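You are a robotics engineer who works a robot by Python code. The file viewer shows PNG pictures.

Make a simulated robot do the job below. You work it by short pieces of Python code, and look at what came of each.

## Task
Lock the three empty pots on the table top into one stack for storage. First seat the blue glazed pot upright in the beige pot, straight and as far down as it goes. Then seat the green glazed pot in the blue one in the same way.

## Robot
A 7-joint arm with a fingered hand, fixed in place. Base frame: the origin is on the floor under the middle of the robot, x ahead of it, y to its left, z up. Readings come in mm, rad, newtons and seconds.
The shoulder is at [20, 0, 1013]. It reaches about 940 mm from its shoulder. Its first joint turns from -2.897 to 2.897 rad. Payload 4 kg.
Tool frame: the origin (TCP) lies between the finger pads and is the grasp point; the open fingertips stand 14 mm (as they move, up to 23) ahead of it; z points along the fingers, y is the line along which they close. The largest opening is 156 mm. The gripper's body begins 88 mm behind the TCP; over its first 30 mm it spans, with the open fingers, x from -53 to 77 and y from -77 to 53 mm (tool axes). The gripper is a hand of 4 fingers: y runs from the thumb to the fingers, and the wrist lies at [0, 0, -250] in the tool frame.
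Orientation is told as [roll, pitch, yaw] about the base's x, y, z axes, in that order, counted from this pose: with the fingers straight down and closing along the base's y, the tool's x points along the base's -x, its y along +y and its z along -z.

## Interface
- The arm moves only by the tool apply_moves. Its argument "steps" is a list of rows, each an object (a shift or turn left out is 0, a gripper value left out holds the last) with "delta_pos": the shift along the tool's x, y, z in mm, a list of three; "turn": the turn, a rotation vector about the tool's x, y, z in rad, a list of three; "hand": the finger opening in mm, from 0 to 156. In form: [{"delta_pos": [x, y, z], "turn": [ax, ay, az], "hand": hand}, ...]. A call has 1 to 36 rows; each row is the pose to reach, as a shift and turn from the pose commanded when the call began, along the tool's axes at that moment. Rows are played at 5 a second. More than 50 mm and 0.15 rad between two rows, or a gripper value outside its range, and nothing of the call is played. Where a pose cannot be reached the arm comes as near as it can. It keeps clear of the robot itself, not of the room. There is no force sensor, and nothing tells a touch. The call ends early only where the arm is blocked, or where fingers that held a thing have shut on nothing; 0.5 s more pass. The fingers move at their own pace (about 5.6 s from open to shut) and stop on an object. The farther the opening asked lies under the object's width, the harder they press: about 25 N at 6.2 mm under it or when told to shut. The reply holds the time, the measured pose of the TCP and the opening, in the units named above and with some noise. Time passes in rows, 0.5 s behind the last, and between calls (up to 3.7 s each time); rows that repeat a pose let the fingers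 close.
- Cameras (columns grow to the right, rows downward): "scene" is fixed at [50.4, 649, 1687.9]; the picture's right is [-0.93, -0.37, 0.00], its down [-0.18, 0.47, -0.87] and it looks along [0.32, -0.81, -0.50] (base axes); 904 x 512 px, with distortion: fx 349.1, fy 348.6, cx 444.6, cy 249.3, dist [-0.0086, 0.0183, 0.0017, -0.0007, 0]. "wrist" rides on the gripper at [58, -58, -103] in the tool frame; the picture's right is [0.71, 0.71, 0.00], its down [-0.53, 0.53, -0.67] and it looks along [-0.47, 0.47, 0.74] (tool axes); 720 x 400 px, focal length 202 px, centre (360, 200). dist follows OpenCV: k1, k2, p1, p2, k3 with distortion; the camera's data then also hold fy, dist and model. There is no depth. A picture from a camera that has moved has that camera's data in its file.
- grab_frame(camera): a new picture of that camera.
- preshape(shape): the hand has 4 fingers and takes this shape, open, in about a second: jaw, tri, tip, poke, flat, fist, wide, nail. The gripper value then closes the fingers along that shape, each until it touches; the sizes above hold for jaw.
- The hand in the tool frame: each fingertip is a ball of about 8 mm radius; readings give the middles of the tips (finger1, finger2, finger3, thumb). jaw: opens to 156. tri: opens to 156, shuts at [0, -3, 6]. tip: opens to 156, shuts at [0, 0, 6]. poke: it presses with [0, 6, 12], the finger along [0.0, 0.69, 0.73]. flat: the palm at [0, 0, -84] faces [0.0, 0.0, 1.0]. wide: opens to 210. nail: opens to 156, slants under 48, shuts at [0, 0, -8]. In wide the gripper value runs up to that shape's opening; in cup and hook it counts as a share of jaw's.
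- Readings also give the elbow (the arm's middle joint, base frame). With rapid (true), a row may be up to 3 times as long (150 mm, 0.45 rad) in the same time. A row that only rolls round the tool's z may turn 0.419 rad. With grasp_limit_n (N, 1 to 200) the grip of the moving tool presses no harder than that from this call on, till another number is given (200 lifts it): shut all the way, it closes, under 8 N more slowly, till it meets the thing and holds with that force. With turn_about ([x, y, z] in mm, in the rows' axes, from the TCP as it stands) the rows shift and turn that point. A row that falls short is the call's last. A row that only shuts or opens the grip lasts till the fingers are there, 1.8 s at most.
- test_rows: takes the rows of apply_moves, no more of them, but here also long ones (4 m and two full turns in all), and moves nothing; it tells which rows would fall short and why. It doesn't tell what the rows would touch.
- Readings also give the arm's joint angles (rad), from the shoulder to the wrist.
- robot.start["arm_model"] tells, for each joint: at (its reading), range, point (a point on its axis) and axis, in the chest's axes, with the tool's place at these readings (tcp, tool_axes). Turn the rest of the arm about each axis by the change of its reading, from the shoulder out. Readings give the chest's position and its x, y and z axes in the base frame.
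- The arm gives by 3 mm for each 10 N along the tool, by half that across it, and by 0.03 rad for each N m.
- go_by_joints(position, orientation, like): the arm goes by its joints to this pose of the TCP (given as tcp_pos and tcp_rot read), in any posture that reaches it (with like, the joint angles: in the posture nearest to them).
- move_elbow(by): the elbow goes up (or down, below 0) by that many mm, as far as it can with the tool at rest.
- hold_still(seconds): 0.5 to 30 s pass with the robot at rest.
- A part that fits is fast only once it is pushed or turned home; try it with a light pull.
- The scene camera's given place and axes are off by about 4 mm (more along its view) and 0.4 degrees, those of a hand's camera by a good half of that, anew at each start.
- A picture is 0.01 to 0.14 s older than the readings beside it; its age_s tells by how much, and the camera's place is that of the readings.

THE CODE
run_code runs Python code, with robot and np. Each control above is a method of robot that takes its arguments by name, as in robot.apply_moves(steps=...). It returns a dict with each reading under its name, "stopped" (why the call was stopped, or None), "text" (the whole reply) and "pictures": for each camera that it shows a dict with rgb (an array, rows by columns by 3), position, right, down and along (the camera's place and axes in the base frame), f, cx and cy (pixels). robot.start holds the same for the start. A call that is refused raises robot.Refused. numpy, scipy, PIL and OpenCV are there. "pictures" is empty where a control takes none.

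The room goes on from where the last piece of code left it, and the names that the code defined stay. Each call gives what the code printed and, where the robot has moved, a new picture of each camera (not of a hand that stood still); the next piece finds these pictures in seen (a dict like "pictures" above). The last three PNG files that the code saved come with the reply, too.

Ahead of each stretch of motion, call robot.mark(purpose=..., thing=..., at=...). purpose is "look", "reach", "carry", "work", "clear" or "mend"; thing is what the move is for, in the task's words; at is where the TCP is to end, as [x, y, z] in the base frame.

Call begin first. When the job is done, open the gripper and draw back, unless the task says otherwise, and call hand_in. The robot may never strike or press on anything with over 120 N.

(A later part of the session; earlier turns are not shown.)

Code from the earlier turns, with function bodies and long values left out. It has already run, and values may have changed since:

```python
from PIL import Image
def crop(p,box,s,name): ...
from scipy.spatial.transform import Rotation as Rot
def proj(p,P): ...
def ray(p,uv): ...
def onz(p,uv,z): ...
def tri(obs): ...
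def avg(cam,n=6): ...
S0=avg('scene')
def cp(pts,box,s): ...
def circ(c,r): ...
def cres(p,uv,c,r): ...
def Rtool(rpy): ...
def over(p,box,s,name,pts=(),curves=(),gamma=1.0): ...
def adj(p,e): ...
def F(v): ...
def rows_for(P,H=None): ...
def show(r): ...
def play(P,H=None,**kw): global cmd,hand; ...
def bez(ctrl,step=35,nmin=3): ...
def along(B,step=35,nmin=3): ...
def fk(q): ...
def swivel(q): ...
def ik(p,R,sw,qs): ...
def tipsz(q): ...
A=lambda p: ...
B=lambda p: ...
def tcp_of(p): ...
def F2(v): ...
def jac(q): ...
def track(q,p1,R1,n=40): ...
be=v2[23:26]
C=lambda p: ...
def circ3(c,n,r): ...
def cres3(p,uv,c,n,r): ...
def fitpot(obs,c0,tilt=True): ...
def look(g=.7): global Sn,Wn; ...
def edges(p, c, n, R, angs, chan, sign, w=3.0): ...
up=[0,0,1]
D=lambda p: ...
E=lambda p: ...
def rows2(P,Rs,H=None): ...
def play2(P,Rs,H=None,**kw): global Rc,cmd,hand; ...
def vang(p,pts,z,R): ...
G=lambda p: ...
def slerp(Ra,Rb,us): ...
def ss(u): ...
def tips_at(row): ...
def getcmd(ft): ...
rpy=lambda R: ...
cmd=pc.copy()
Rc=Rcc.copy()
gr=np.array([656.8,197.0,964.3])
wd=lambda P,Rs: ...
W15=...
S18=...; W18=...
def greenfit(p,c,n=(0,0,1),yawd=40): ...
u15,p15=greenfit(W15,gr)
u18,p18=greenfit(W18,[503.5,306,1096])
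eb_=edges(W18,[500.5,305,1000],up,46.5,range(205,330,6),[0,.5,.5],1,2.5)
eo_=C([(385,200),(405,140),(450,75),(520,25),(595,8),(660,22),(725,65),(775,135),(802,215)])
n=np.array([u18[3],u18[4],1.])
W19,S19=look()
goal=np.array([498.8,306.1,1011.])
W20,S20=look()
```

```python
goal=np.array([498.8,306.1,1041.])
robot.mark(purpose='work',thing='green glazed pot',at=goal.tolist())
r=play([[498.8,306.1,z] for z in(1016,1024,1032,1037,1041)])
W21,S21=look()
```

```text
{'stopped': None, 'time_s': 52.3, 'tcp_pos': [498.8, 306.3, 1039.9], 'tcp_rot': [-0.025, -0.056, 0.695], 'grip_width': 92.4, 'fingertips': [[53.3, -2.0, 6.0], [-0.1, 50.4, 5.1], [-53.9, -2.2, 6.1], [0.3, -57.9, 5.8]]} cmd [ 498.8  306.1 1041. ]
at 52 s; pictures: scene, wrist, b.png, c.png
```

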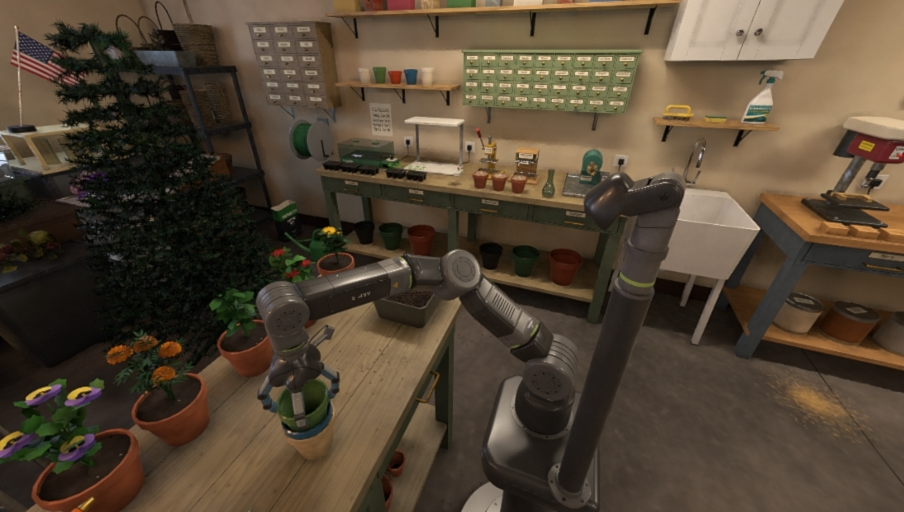

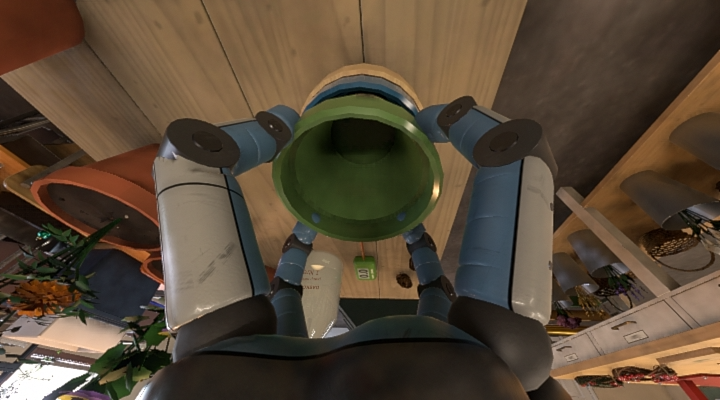

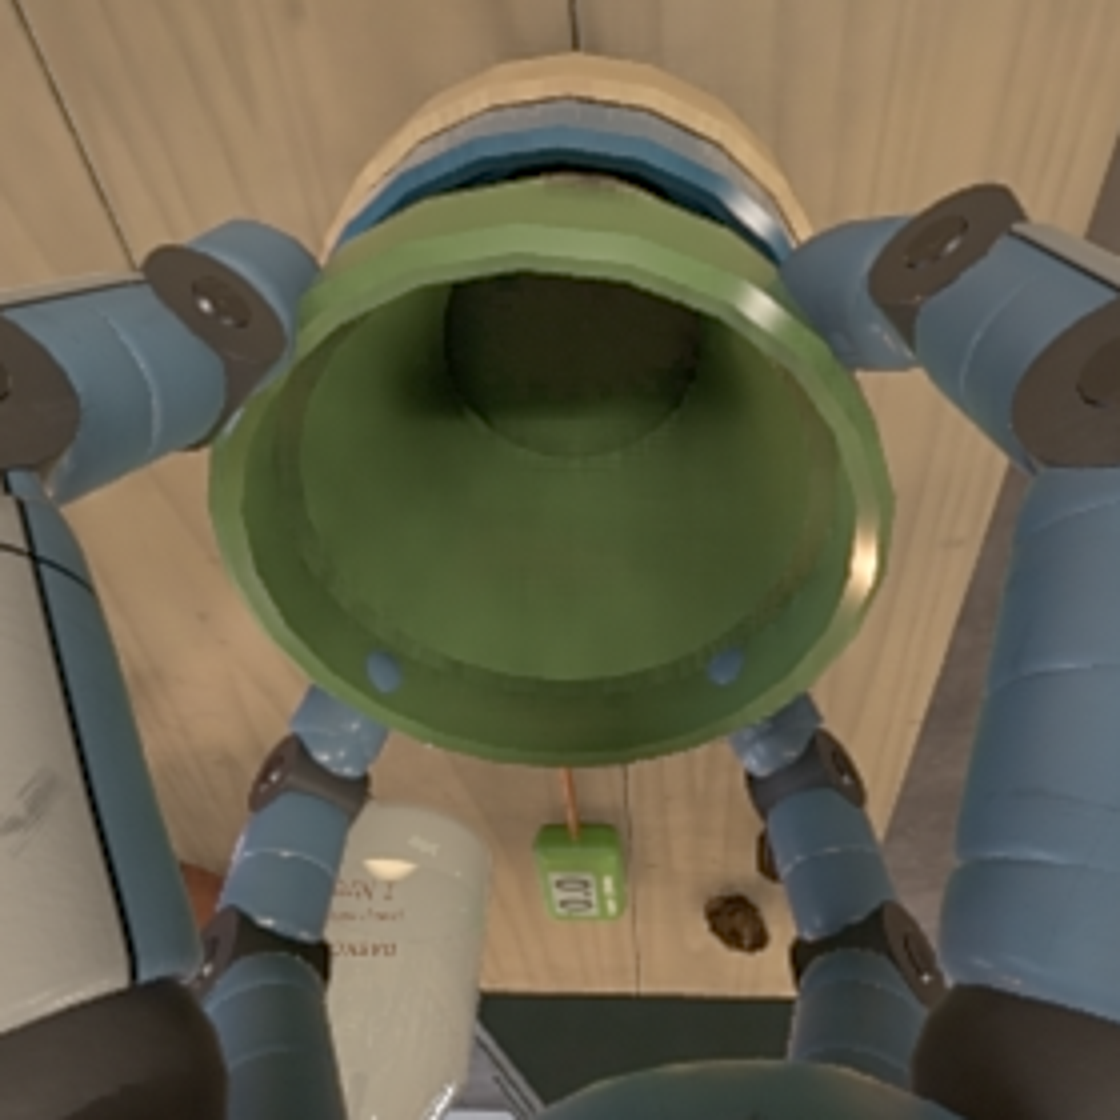

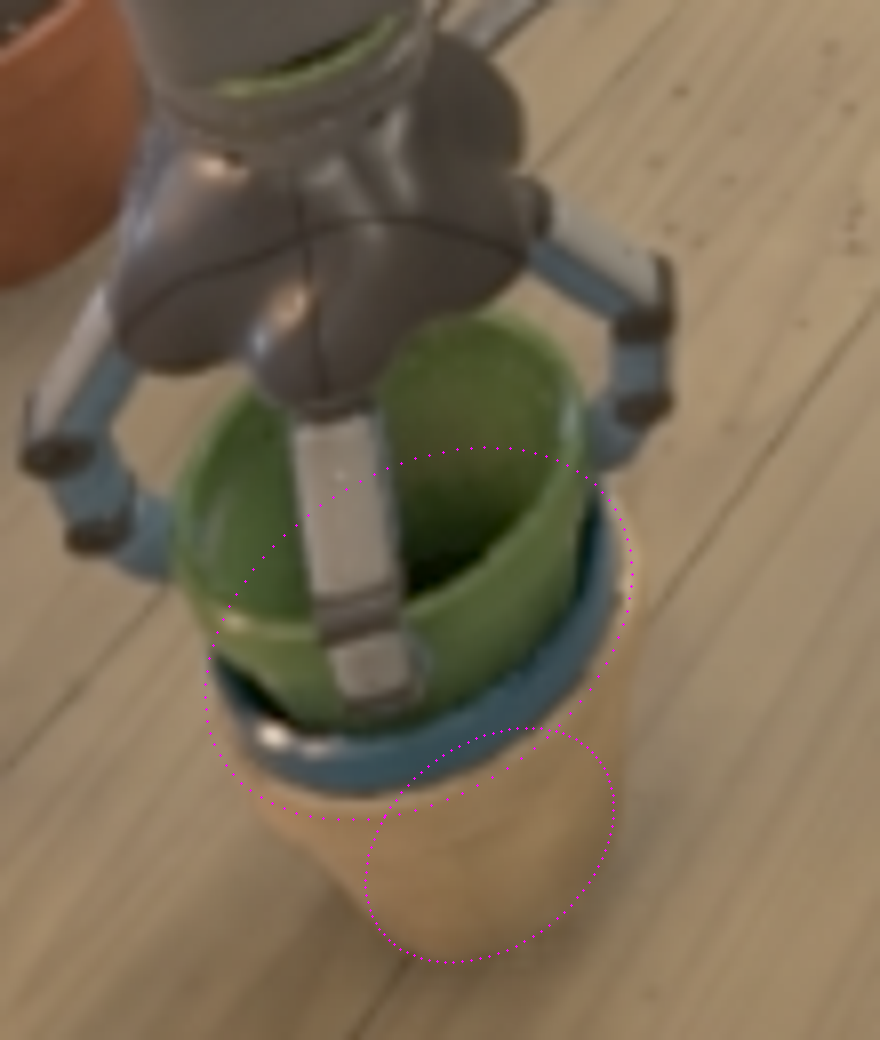

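```python
ax0=np.array([501.3,305.5,0]);Rb=Rc.copy();off=np.array([498.6,306.3,0])-ax0
zs=[p[2] for p in bez([cmd,[498.8,306.1,1090]],20)];nu=len(zs)
zs+=[1085,1073,1059,1046,1036,1028,1021,1015,1011]
ys=np.radians(9)*ss(np.arange(1,len(zs)+1)/(nu+3))
P=[];Rs=[]
for z,y in zip(zs,ys):
    Z=Rot.from_rotvec([0,0,y]).as_matrix();P.append(ax0+Z@off+[0,0,z]);Rs.append(Z@Rb)
robot.mark(purpose='work',thing='green glazed pot',at=P[-1].tolist())
r=play2(P,Rs)
W22,S22=look()
u22,_=greenfit(W22,[501.5,305.5,1037.5],yawd=49)
```

```text
{'stopped': None, 'time_s': 55.2, 'tcp_pos': [497.5, 305.7, 1031.5], 'tcp_rot': [-0.027, -0.066, 0.853], 'grip_width': 92.4, 'fingertips': [[52.9, -2.6, 4.9], [0.2, 49.4, 4.4], [-53.2, -3.1, 6.2], [0.3, -57.9, 5.8]]} cmd [ 498.51  305.87 1011.  ]
rim [ 501.01  304.77 1038.49] tilt deg [-0.24 -0.56] rms 0.85
rim [ 501.04  304.46 1038.91] tilt deg [-0.14  0.15] rms 0.58
rim [ 501.07  304.35 1039.04] tilt deg [-0.01  0.38] rms 0.4
at 55 s; pictures: scene, wrist, b.png, c.png
```

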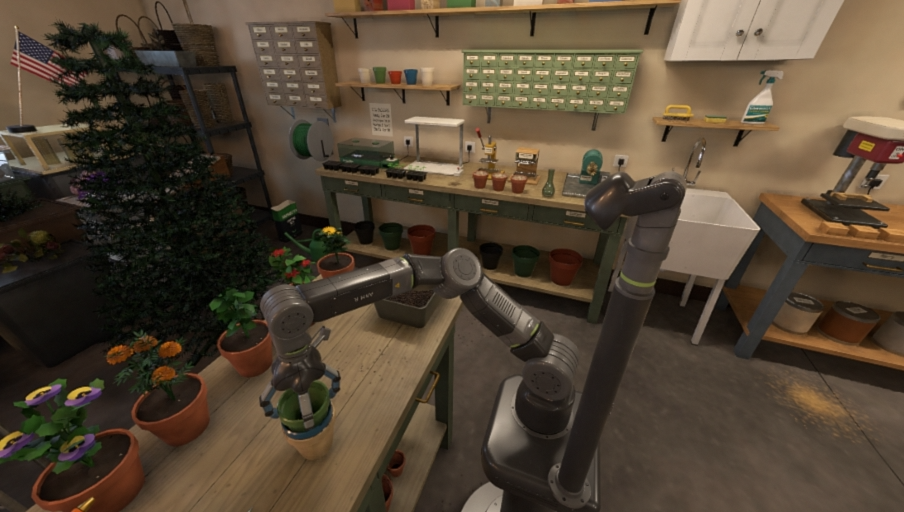

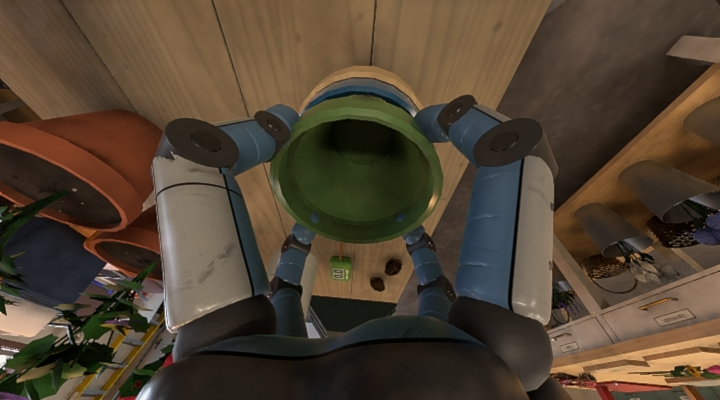

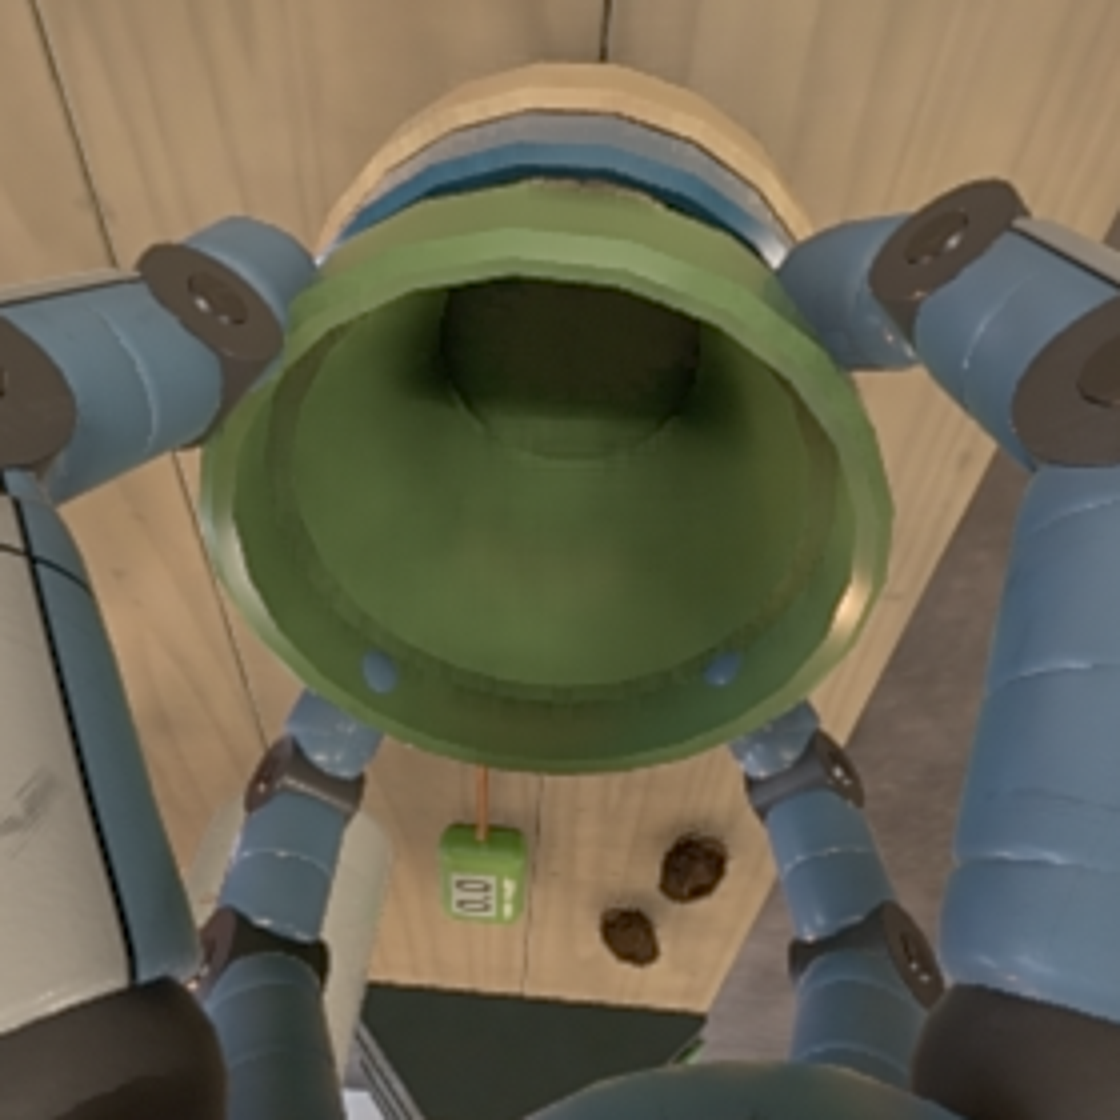

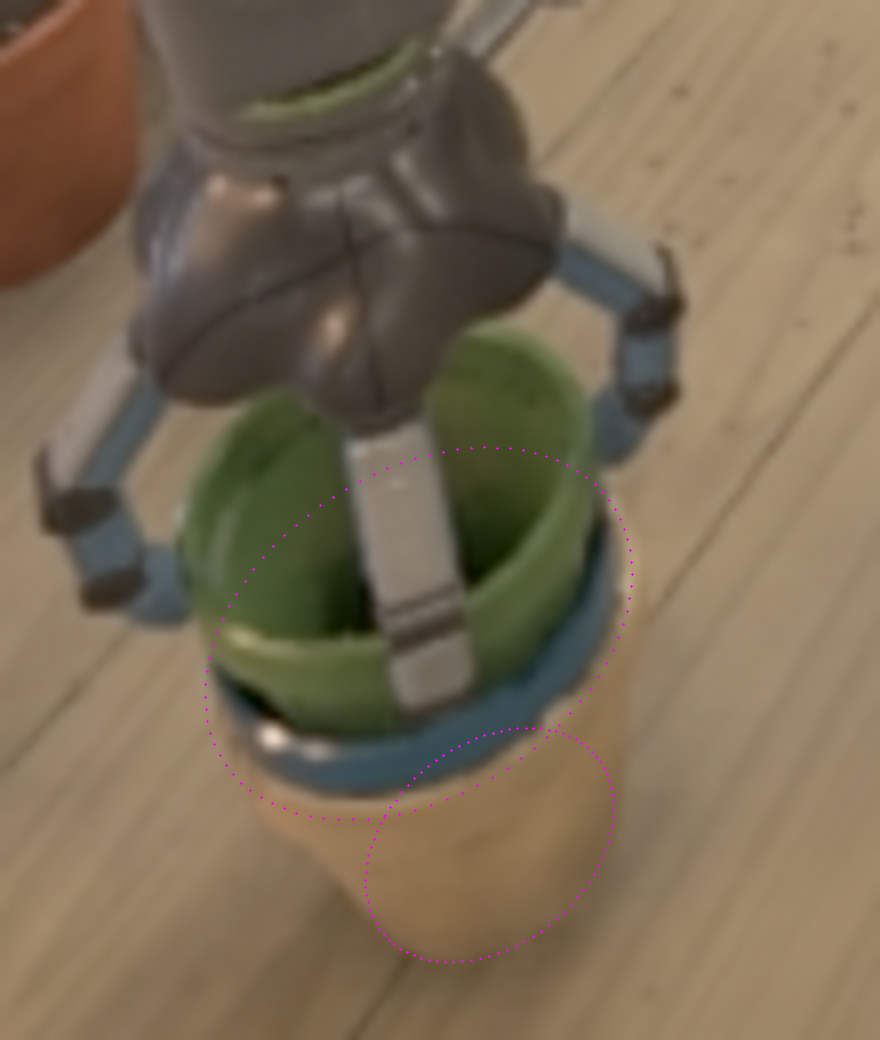

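```python
rel=np.array([cmd[0],cmd[1],1032.]);goal=np.array([455,255,1150.])
P=bez([rel,rel+[0,0,70],[495,300,1130],goal],32)
t=robot.test_rows(steps=rows_for([rel]+list(P)))['text'];print(t,wd(P,[Rc]*len(P)).max())
robot.mark(purpose='clear',thing='green glazed pot',at=goal.tolist())
r=play([rel-[0,0,14],rel-[0,0,5],rel,rel],[76,76,76,124.])
if r['grip_width']>115 and t.startswith('every'):
    r=play(P,np.full(len(P),156.));print(r['text'])
W23,S23=look()
cs=[circ([501,305,1038.5],51.8),circ([501,305,1000],51.8),circ([501,305,979],55.2),circ([501,305,876.6],34.5)]
over(S23,(255,360,365,470),9,'c.png',gamma=.7,curves=[proj(S23,c) for c in cs])
over(W23,(240,40,440,220),5,'b.png',gamma=.7)
d=np.abs(S23['rgb']/S23['rgb'].mean()-S0['rgb']/S0['rgb'].mean()).mean(2);Image.fromarray(np.clip(d*400,0,255).astype(np.uint8)).save('a.png')
```

```text
every row is in reach
fingertips at the last pose, as now bent (base frame): [[423.0, 213.0, 1142.0], [418.0, 288.0, 1144.0], [493.0, 293.0, 1147.0], [499.0, 217.0, 1145.0]] 643.1926933311943
{'stopped': None, 'time_s': 57.3, 'tcp_pos': [498.3, 304.9, 1030.5], 'tcp_rot': [-0.02, -0.057, 0.855], 'grip_width': 122.6, 'fingertips': [[70.3, -0.3, 5.8], [-0.1, 70.7, 5.8], [-70.4, 0.2, 5.5], [0.4, -70.4, 5.6]]} cmd [ 498.51  305.87 1032.  ]
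{'stopped': None, 'time_s': 59.5, 'tcp_pos': [455.0, 254.5, 1150.7], 'tcp_rot': [-0.02, -0.057, 0.855], 'grip_width': 154.9, 'fingertips': [[86.6, -0.5, 5.4], [0.2, 86.2, 6.2], [-86.1, 0.3, 5.8], [-0.2, -86.4, 5.6]]} cmd [ 455.  255. 1150.]
time_s: 59.5
tcp_pos: [455.0, 254.5, 1150.7]
tcp_rot: [-0.02, -0.057, 0.855]
grip_width: 154.9
shape: jaw
fingertips: [[86.6, -0.5, 5.4], [0.2, 86.2, 6.2], [-86.1, 0.3, 5.8], [-0.2, -86.4, 5.6]]
joint angles: [0.264, 0.667, 1.485, 1.126, 2.414, -1.812, 1.669]
elbow: [226.5, -16.7, 1268.3]
joints allow a turn about the tool's z of: [1.571, -4.712]
chest position: [-0.3, 1.2, 1014.1]
chest axes: [[1.0, 0.0, 0.0], [0.0, 1.0, 0.0], [0.0, 0.0, 1.0]]
at 59 s; pictures: scene, wrist, c.png, b.png, a.png
```

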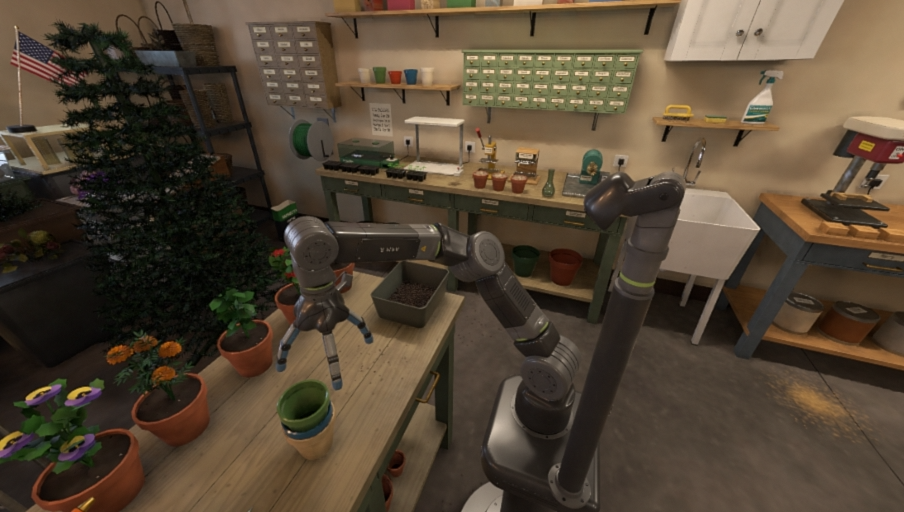

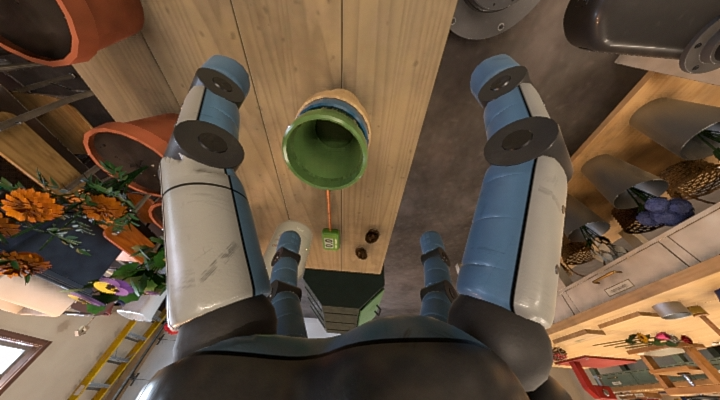

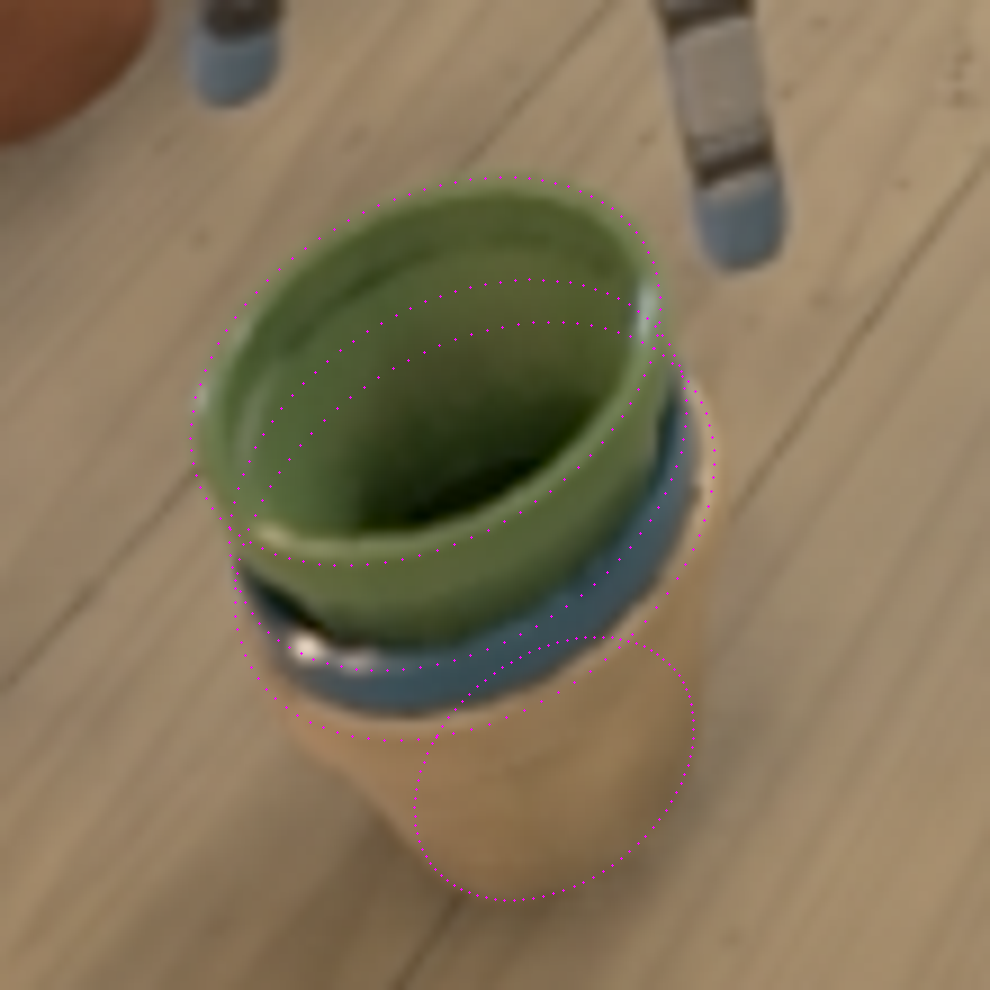

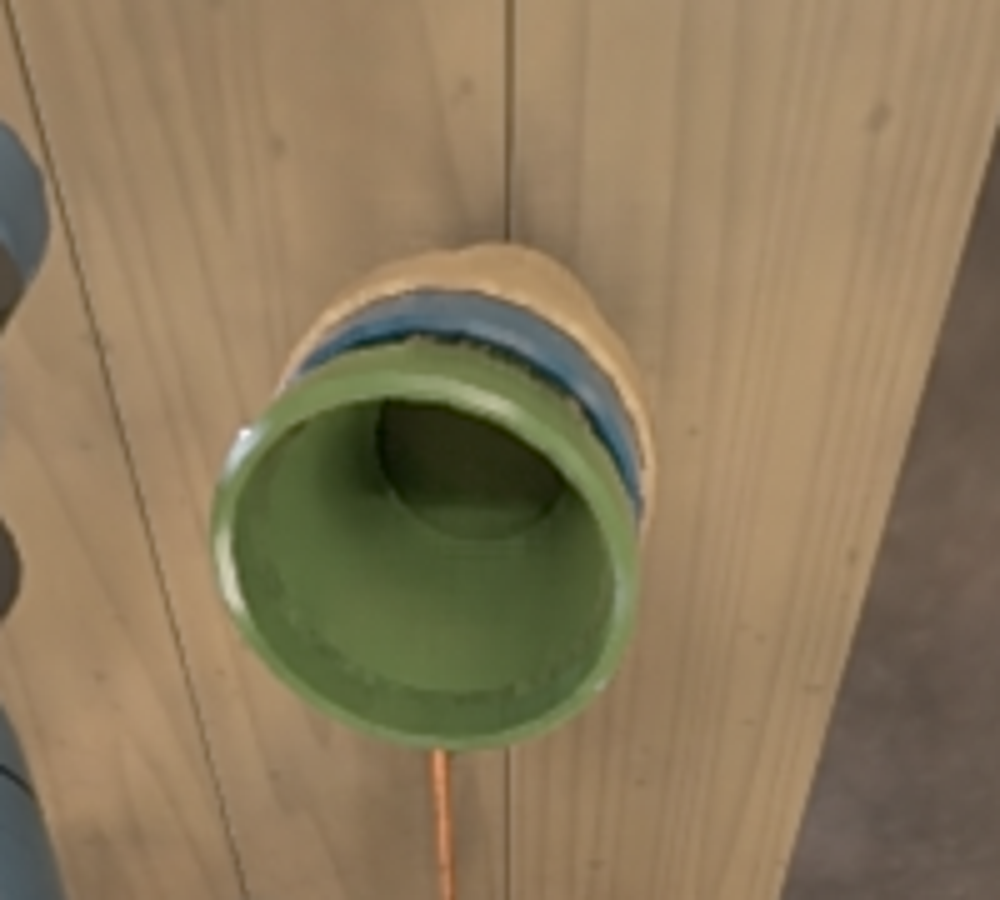

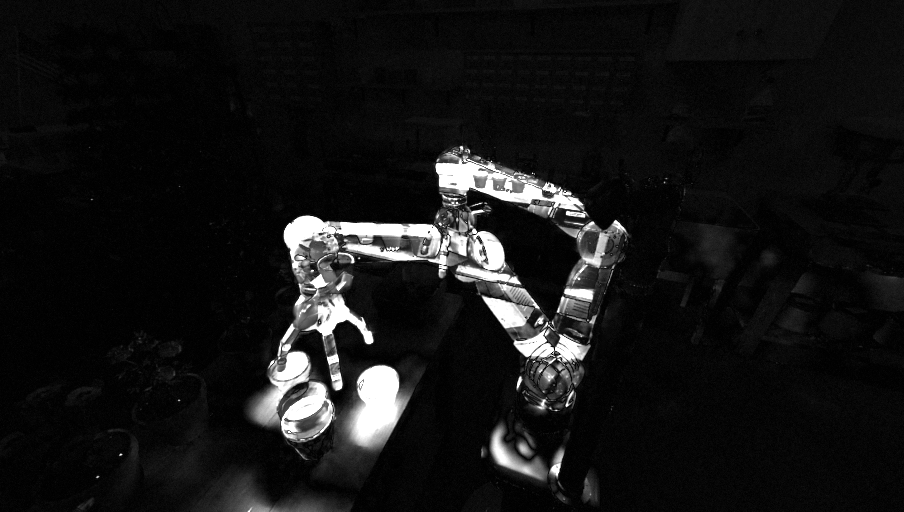

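Request:
hand_in()

```text
Handed in.
```

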